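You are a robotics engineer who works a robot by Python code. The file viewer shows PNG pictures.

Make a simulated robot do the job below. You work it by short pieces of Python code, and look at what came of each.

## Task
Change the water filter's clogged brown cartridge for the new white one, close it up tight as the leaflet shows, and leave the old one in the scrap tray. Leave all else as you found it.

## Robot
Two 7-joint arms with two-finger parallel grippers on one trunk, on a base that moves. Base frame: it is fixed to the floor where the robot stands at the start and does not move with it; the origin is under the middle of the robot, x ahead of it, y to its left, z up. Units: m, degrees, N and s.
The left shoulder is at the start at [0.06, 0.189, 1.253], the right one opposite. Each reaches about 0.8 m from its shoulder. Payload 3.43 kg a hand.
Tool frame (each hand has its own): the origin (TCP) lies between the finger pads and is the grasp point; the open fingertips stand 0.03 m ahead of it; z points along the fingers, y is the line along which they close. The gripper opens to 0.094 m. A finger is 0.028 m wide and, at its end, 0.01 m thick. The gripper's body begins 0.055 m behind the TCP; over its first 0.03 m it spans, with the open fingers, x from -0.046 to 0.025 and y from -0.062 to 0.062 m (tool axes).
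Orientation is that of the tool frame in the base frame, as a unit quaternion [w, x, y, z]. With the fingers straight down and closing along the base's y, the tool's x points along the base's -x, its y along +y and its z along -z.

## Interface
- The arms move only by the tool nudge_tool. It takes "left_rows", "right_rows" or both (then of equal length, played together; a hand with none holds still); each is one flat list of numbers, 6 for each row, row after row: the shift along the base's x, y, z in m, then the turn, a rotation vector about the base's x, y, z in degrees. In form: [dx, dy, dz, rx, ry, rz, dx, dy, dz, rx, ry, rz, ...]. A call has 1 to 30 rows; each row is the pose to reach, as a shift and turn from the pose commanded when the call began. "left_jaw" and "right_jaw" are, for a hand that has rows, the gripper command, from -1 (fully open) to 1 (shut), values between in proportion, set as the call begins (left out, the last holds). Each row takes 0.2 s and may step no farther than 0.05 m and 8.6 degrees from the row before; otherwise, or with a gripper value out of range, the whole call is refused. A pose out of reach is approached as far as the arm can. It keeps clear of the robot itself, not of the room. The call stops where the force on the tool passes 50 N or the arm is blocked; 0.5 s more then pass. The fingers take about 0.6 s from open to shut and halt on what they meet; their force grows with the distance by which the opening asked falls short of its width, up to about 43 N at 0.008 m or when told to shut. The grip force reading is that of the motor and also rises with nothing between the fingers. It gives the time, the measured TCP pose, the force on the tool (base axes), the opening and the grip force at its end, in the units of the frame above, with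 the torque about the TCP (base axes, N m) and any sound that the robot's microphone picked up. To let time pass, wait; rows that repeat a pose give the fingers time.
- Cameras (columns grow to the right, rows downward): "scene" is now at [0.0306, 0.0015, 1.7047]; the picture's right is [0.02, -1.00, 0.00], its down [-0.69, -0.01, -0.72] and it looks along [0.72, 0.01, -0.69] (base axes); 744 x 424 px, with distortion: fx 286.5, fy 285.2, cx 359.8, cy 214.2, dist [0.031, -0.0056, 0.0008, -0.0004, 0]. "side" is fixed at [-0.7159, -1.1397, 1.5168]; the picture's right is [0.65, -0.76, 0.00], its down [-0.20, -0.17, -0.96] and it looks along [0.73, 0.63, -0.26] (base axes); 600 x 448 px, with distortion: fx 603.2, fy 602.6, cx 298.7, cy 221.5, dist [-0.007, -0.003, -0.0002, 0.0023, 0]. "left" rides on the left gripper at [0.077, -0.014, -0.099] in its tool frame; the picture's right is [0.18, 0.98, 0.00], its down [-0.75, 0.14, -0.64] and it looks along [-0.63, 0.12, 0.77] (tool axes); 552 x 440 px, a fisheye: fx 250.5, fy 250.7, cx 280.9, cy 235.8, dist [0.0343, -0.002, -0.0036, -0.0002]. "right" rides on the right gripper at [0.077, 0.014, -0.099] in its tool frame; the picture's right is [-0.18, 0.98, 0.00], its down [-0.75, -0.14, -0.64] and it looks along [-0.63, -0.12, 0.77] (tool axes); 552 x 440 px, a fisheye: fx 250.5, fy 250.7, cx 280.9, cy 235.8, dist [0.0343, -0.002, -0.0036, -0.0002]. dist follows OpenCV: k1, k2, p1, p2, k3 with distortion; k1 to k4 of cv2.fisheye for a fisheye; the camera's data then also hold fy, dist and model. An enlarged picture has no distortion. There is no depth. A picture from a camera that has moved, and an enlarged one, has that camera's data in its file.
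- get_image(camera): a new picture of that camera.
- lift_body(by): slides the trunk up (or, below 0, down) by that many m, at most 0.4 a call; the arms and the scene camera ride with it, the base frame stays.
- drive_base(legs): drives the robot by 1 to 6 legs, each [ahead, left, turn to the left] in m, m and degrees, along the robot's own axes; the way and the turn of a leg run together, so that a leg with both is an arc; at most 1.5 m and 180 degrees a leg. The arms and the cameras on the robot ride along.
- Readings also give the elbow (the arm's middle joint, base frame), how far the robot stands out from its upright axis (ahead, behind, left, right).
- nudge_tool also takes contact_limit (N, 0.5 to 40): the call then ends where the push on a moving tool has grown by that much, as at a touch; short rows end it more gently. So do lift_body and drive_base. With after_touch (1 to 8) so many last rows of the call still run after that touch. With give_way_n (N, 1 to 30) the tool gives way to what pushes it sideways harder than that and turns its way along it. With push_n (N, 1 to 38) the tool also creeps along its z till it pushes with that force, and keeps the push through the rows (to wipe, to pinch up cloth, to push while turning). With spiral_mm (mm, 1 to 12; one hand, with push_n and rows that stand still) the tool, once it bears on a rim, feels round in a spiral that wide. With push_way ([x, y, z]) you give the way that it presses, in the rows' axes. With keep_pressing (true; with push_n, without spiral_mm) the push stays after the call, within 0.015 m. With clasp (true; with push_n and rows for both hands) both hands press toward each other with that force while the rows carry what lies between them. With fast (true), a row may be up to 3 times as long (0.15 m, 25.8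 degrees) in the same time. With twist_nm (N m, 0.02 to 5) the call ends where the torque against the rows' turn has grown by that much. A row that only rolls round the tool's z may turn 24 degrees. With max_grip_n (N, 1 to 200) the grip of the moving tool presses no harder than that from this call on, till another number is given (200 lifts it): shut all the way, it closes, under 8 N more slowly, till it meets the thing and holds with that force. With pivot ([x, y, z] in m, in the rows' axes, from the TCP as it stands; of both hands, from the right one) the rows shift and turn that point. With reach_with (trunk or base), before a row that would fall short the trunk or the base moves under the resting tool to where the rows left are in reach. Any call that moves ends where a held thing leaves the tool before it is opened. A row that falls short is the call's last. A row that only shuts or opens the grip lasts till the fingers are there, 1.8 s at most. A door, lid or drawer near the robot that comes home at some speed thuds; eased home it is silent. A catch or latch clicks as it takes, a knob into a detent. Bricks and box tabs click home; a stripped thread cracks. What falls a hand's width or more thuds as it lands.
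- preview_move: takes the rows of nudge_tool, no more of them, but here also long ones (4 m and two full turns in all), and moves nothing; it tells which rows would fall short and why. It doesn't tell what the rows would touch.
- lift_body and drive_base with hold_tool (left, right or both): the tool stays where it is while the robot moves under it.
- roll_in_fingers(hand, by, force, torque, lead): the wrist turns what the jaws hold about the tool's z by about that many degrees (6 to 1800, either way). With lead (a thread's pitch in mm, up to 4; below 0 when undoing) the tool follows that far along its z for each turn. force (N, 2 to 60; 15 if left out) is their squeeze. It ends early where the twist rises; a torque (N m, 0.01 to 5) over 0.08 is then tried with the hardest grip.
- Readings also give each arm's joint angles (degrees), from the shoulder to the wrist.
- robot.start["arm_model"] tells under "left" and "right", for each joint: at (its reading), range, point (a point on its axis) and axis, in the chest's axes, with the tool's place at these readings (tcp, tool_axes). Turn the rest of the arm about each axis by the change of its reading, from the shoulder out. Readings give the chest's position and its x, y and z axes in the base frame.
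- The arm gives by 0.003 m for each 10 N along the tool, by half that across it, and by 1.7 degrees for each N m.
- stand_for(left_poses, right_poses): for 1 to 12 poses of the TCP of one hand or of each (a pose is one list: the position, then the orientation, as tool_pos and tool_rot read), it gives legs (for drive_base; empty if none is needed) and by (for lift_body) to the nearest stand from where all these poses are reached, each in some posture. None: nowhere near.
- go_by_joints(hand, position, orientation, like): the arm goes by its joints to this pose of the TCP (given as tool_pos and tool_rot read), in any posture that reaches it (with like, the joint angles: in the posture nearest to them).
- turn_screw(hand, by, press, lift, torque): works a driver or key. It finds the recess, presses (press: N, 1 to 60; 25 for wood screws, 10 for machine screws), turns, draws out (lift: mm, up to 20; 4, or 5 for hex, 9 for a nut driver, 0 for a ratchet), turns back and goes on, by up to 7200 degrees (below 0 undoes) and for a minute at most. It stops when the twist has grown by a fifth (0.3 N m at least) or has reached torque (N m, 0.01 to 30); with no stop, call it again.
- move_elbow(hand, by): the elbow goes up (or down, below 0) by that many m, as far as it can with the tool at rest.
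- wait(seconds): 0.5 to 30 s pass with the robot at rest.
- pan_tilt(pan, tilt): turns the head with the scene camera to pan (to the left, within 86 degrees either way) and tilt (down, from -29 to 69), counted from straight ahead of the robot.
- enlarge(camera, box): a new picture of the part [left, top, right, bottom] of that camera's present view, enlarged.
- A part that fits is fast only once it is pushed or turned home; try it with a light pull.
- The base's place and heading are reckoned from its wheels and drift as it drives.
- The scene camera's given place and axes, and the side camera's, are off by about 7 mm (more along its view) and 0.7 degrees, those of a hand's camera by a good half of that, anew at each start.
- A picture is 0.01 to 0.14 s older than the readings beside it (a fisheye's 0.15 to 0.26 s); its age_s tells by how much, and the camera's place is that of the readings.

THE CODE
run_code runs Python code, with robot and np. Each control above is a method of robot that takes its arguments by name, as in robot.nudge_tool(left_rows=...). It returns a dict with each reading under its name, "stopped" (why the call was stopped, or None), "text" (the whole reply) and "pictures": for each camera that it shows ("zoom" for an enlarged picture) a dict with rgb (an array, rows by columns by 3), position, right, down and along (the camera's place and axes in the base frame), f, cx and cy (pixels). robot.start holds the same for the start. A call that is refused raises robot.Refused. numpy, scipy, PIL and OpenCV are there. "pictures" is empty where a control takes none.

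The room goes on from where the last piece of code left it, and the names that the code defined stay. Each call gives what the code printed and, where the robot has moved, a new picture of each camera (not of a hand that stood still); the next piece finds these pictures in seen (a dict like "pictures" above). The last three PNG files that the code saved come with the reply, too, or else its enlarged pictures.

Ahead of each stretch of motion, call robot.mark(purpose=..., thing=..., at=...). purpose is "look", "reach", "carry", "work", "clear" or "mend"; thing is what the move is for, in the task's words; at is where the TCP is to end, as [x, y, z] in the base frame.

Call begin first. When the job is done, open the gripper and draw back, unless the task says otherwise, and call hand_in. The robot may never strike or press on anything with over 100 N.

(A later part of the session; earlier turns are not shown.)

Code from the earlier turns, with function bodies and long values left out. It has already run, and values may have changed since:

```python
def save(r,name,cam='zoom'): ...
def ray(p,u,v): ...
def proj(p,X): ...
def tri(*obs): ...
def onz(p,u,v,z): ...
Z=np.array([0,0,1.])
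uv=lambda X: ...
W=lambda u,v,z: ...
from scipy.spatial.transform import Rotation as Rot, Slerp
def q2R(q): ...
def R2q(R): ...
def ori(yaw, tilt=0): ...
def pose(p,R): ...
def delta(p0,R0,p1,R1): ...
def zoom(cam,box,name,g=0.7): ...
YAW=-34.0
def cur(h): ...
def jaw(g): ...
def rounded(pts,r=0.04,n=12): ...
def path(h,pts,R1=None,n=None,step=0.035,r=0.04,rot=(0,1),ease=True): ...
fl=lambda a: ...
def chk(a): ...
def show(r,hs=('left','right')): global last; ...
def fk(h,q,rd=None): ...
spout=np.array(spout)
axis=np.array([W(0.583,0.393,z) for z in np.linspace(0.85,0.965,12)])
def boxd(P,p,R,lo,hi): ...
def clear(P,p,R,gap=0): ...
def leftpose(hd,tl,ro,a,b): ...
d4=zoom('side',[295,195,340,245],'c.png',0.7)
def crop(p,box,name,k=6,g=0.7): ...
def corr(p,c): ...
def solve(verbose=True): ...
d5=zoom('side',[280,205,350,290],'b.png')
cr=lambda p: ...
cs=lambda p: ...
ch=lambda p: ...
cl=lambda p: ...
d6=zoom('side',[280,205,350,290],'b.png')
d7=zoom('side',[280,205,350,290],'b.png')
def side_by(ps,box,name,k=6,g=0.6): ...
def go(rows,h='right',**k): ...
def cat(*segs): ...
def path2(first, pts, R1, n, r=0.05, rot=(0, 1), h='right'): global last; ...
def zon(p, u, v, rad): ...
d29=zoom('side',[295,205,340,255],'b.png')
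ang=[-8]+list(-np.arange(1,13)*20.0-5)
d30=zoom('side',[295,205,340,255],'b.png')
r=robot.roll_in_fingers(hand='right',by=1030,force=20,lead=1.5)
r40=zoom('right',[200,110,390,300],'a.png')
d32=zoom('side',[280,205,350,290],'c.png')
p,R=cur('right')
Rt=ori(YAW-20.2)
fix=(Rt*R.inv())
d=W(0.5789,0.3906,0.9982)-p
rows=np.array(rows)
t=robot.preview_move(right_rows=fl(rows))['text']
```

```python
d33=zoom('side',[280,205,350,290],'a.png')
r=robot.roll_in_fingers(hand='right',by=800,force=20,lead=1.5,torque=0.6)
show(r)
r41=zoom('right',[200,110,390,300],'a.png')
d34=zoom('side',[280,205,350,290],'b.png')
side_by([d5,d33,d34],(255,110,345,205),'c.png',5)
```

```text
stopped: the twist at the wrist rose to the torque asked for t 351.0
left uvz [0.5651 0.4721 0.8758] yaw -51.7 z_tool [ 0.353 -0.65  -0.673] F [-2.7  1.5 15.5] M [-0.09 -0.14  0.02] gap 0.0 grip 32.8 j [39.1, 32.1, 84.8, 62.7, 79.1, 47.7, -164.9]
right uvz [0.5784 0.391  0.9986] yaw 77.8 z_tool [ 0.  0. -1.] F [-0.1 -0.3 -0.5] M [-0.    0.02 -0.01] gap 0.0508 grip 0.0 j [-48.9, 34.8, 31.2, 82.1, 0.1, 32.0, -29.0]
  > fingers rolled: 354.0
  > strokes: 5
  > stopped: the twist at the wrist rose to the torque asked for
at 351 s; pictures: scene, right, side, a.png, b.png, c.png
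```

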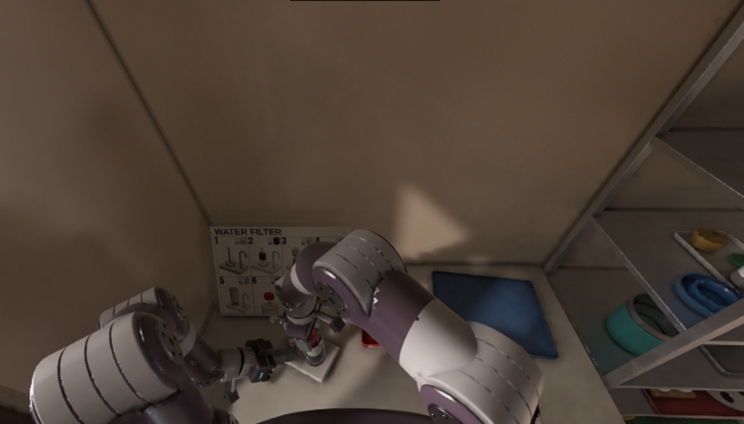

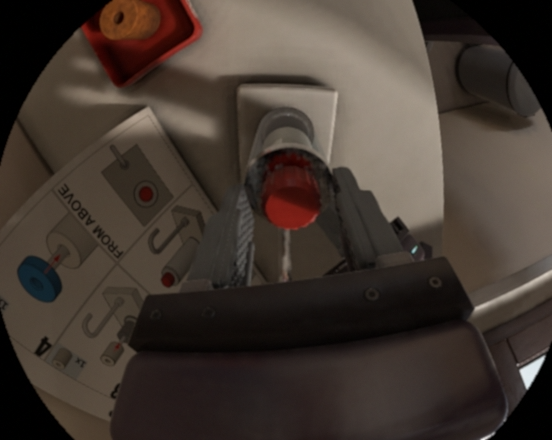

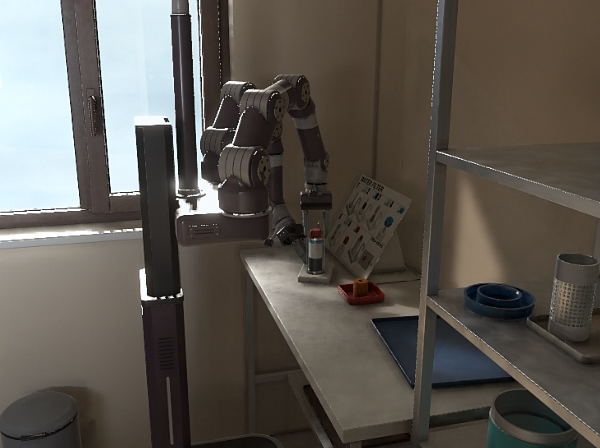

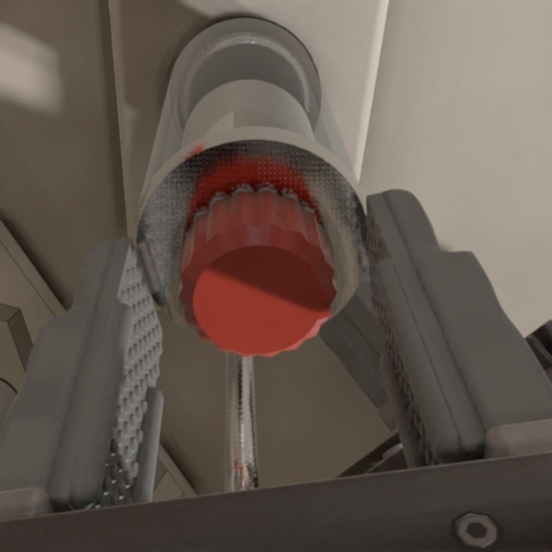

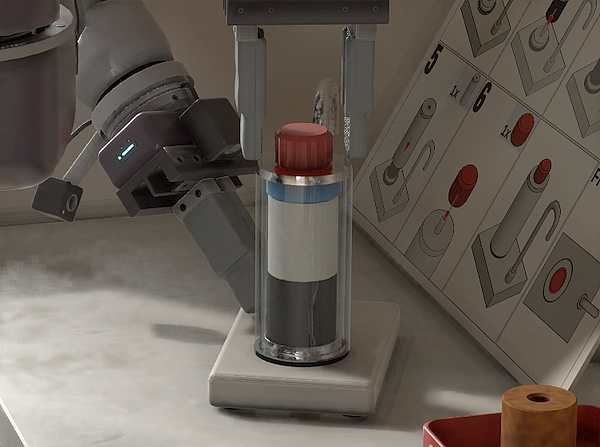

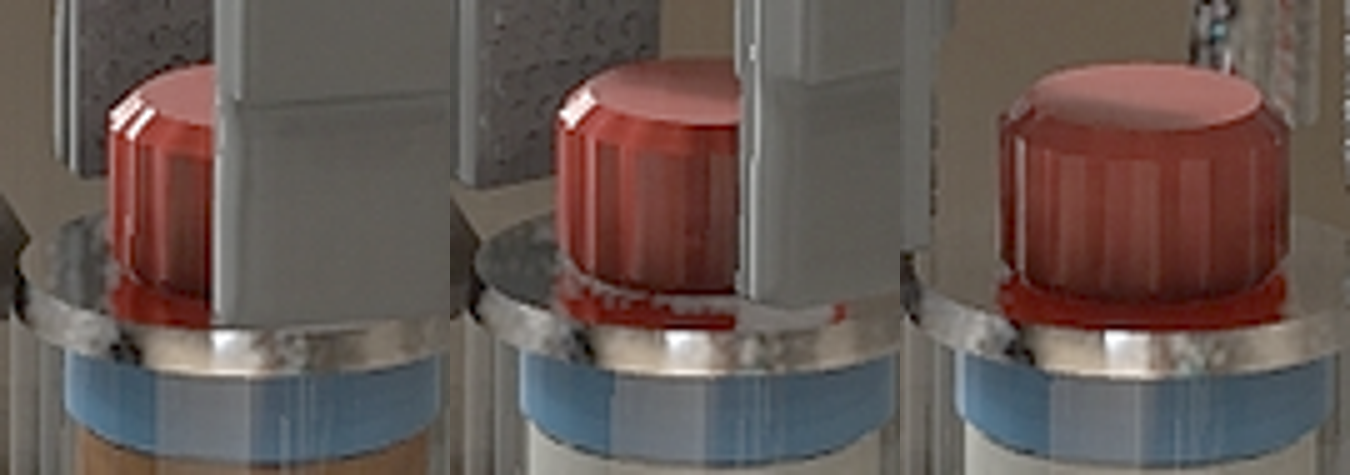

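```python
pl,Rl=cur('left'); pr,Rr=cur('right')
n=14
rowsL=path2([Z*0.008],[pl+W(-0.02,0.015,0.04),W(0.515,0.54,1.00),W(0.515,0.55,1.08)],ori(YAW-35,20),n=n-1,r=[0.02,0.04],rot=(0.35,1),h='left')
rowsR=path2([Z*0.008,Z*0.024],[pr+Z*0.075,W(0.54,0.17,1.08)],ori(YAW+15),n=n-2,r=0.04,rot=(0.1,1))
k=7
print(chk(rowsL),chk(rowsR))
print(np.round([clear(spout+W(-0.005,-0.003,0),pl+w[:3],Rot.from_rotvec(w[3:],degrees=True)*Rl,0.094 if i>=k-1 else 0)-0.005 for i,w in enumerate(rowsL)],3))
print(np.round([clear(axis+W(-0.005,-0.003,0),pl+w[:3],Rot.from_rotvec(w[3:],degrees=True)*Rl,0.094 if i>=k-1 else 0)-0.028 for i,w in enumerate(rowsL)],3))
t=robot.preview_move(left_rows=fl(rowsL),right_rows=fl(rowsR))['text'];print(t)
assert t.startswith('every')
def rest(rows,k):
    b=rows[k-1];Rb=Rot.from_rotvec(b[3:],degrees=True)
    return np.array([list(w[:3]-b[:3])+list((Rot.from_rotvec(w[3:],degrees=True)*Rb.inv()).as_rotvec(degrees=True)) for w in rows[k:]])
robot.mark(purpose='clear',thing='water filter',at=fl(W(0.54,0.17,1.08)))
r=robot.nudge_tool(left_rows=fl(rowsL[:k]),right_rows=fl(rowsR[:k]),right_jaw=-1.0);show(r)
if not r['stopped']:
    show(robot.nudge_tool(left_rows=fl(rest(rowsL,k)),right_rows=fl(rest(rowsR,k)),left_jaw=-1.0))
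d35=zoom('side',[280,205,350,290],'a.png')
s9=zoom('scene',[255,295,415,390],'b.png')
d36=zoom('side',[295,195,340,245],'c.png')
side_by([d4,d36],(190,280,390,440),'c.png',3)
```

```text
(14, np.float64(0.021411629988434346), np.float64(3.7742887079038776)) (14, np.float64(0.02700728528591068), np.float64(5.814287144625961))
[0.014 0.018 0.025 0.033 0.042 0.052 0.044 0.057 0.068 0.079 0.09  0.099 0.108 0.116]
[0.019 0.024 0.031 0.04  0.05  0.062 0.071 0.081 0.092 0.1   0.108 0.115 0.122 0.126]
every row is in reach
stopped: None t 352.9
left uvz [0.527  0.5167 0.9586] yaw -48.2 z_tool [ 0.351  -0.5774 -0.7371] F [-0.1 -0.6 -0.3] M [ 0.01 -0.02 -0.01] gap 0.0 grip 33.6 j [50.2, 7.8, 81.5, 85.2, 65.7, 44.5, -158.5]
right uvz [0.5663 0.326  1.0766] yaw 55.7 z_tool [-0.0042  0.0014 -1.    ] F [-0.7  0.4 -0.7] M [ 0.02 -0.03  0.01] gap 0.0938 grip 0.1 j [-43.5, 16.1, 32.2, 97.4, 0.3, 34.4, -12.6]
  > left joints allow a turn about the tool's z of: [20.0, -360.0]
  > right joints allow a turn about the tool's z of: [180.0, -160.0]
stopped: None t 354.8
left uvz [0.5157 0.5505 1.0742] yaw -34.8 z_tool [ 0.2745 -0.1931 -0.942 ] F [ 0.1 -1.2  0.1] M [0.02 0.   0.02] gap 0.094 grip 0.1 j [41.5, -16.0, 55.2, 120.6, 52.3, 24.3, -125.0]
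right uvz [0.5409 0.1696 1.0802] yaw 14.9 z_tool [ 0.0017 -0.0036 -1.    ] F [-0.8 -0.1 -0.1] M [-0.01 -0.02 -0.01] gap 0.0938 grip 0.1 j [-22.4, -2.6, 40.2, 118.7, -0.4, 23.5, 7.7]
  > left joints allow a turn about the tool's z of: [50.0, -330.0]
  > right joints allow a turn about the tool's z of: [160.0, -180.0]
at 355 s; pictures: scene, right, left, side, a.png, b.png, c.png
```

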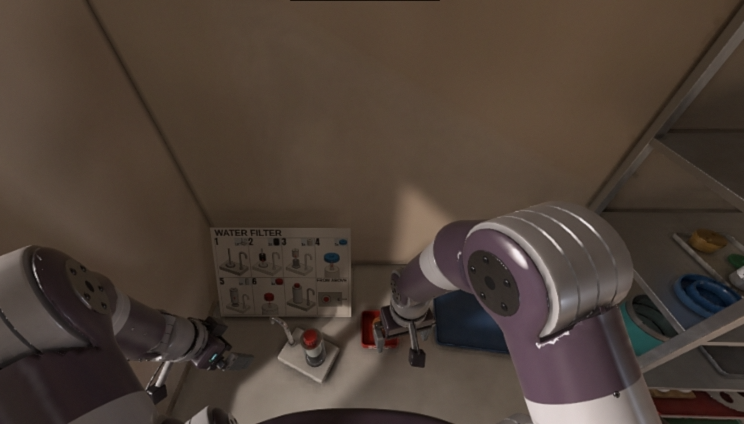

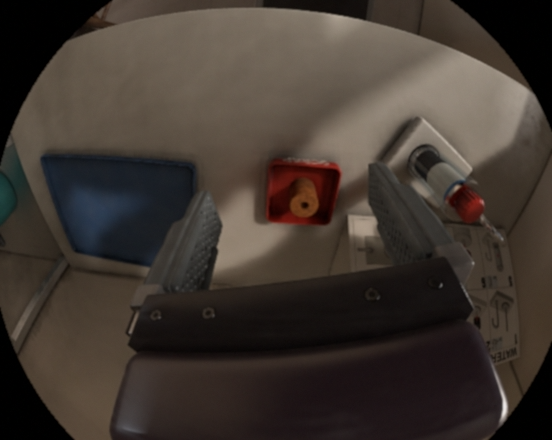

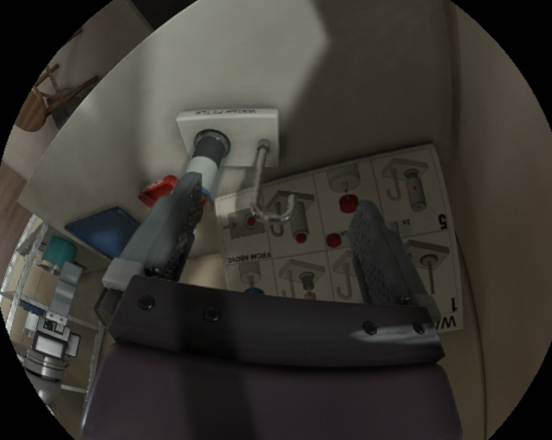

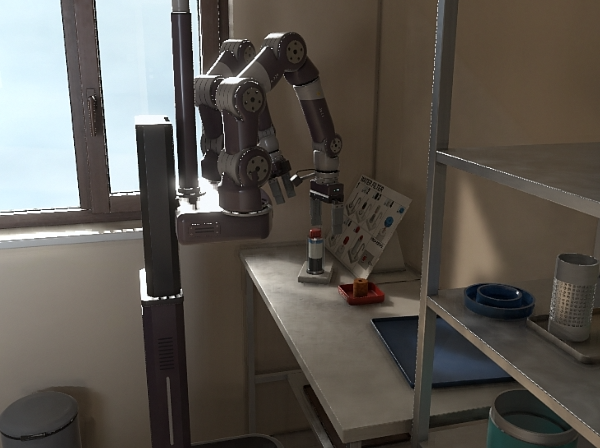

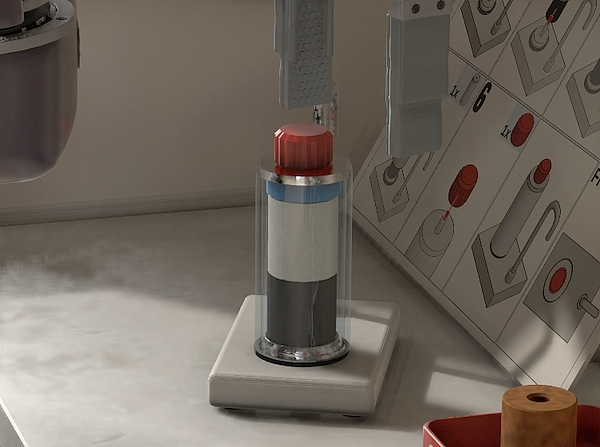

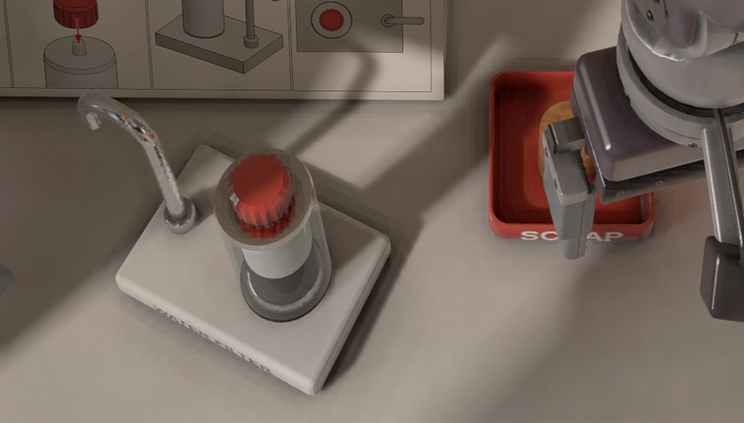

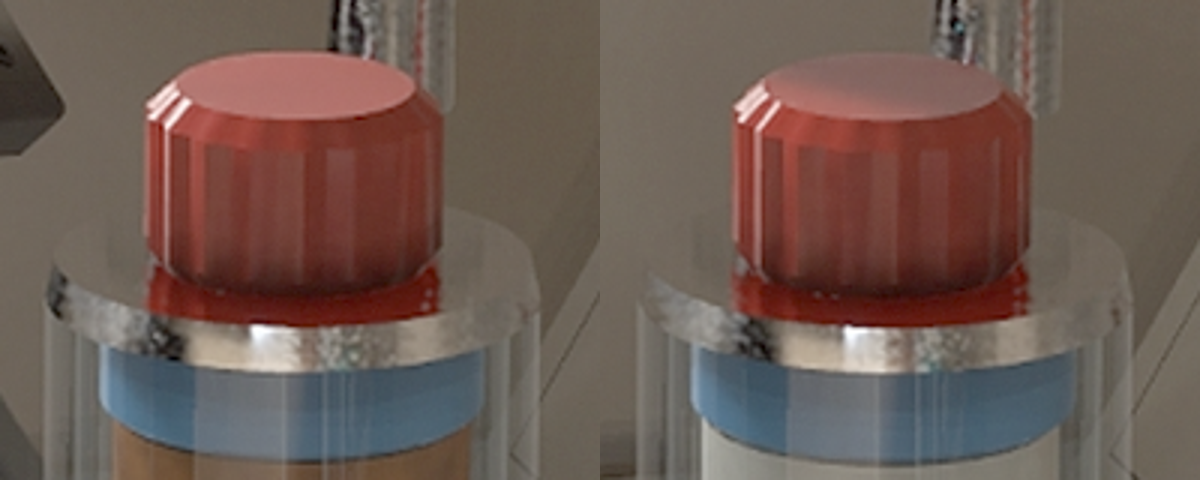

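Request:
hand_in()

```text
Handed in.
```

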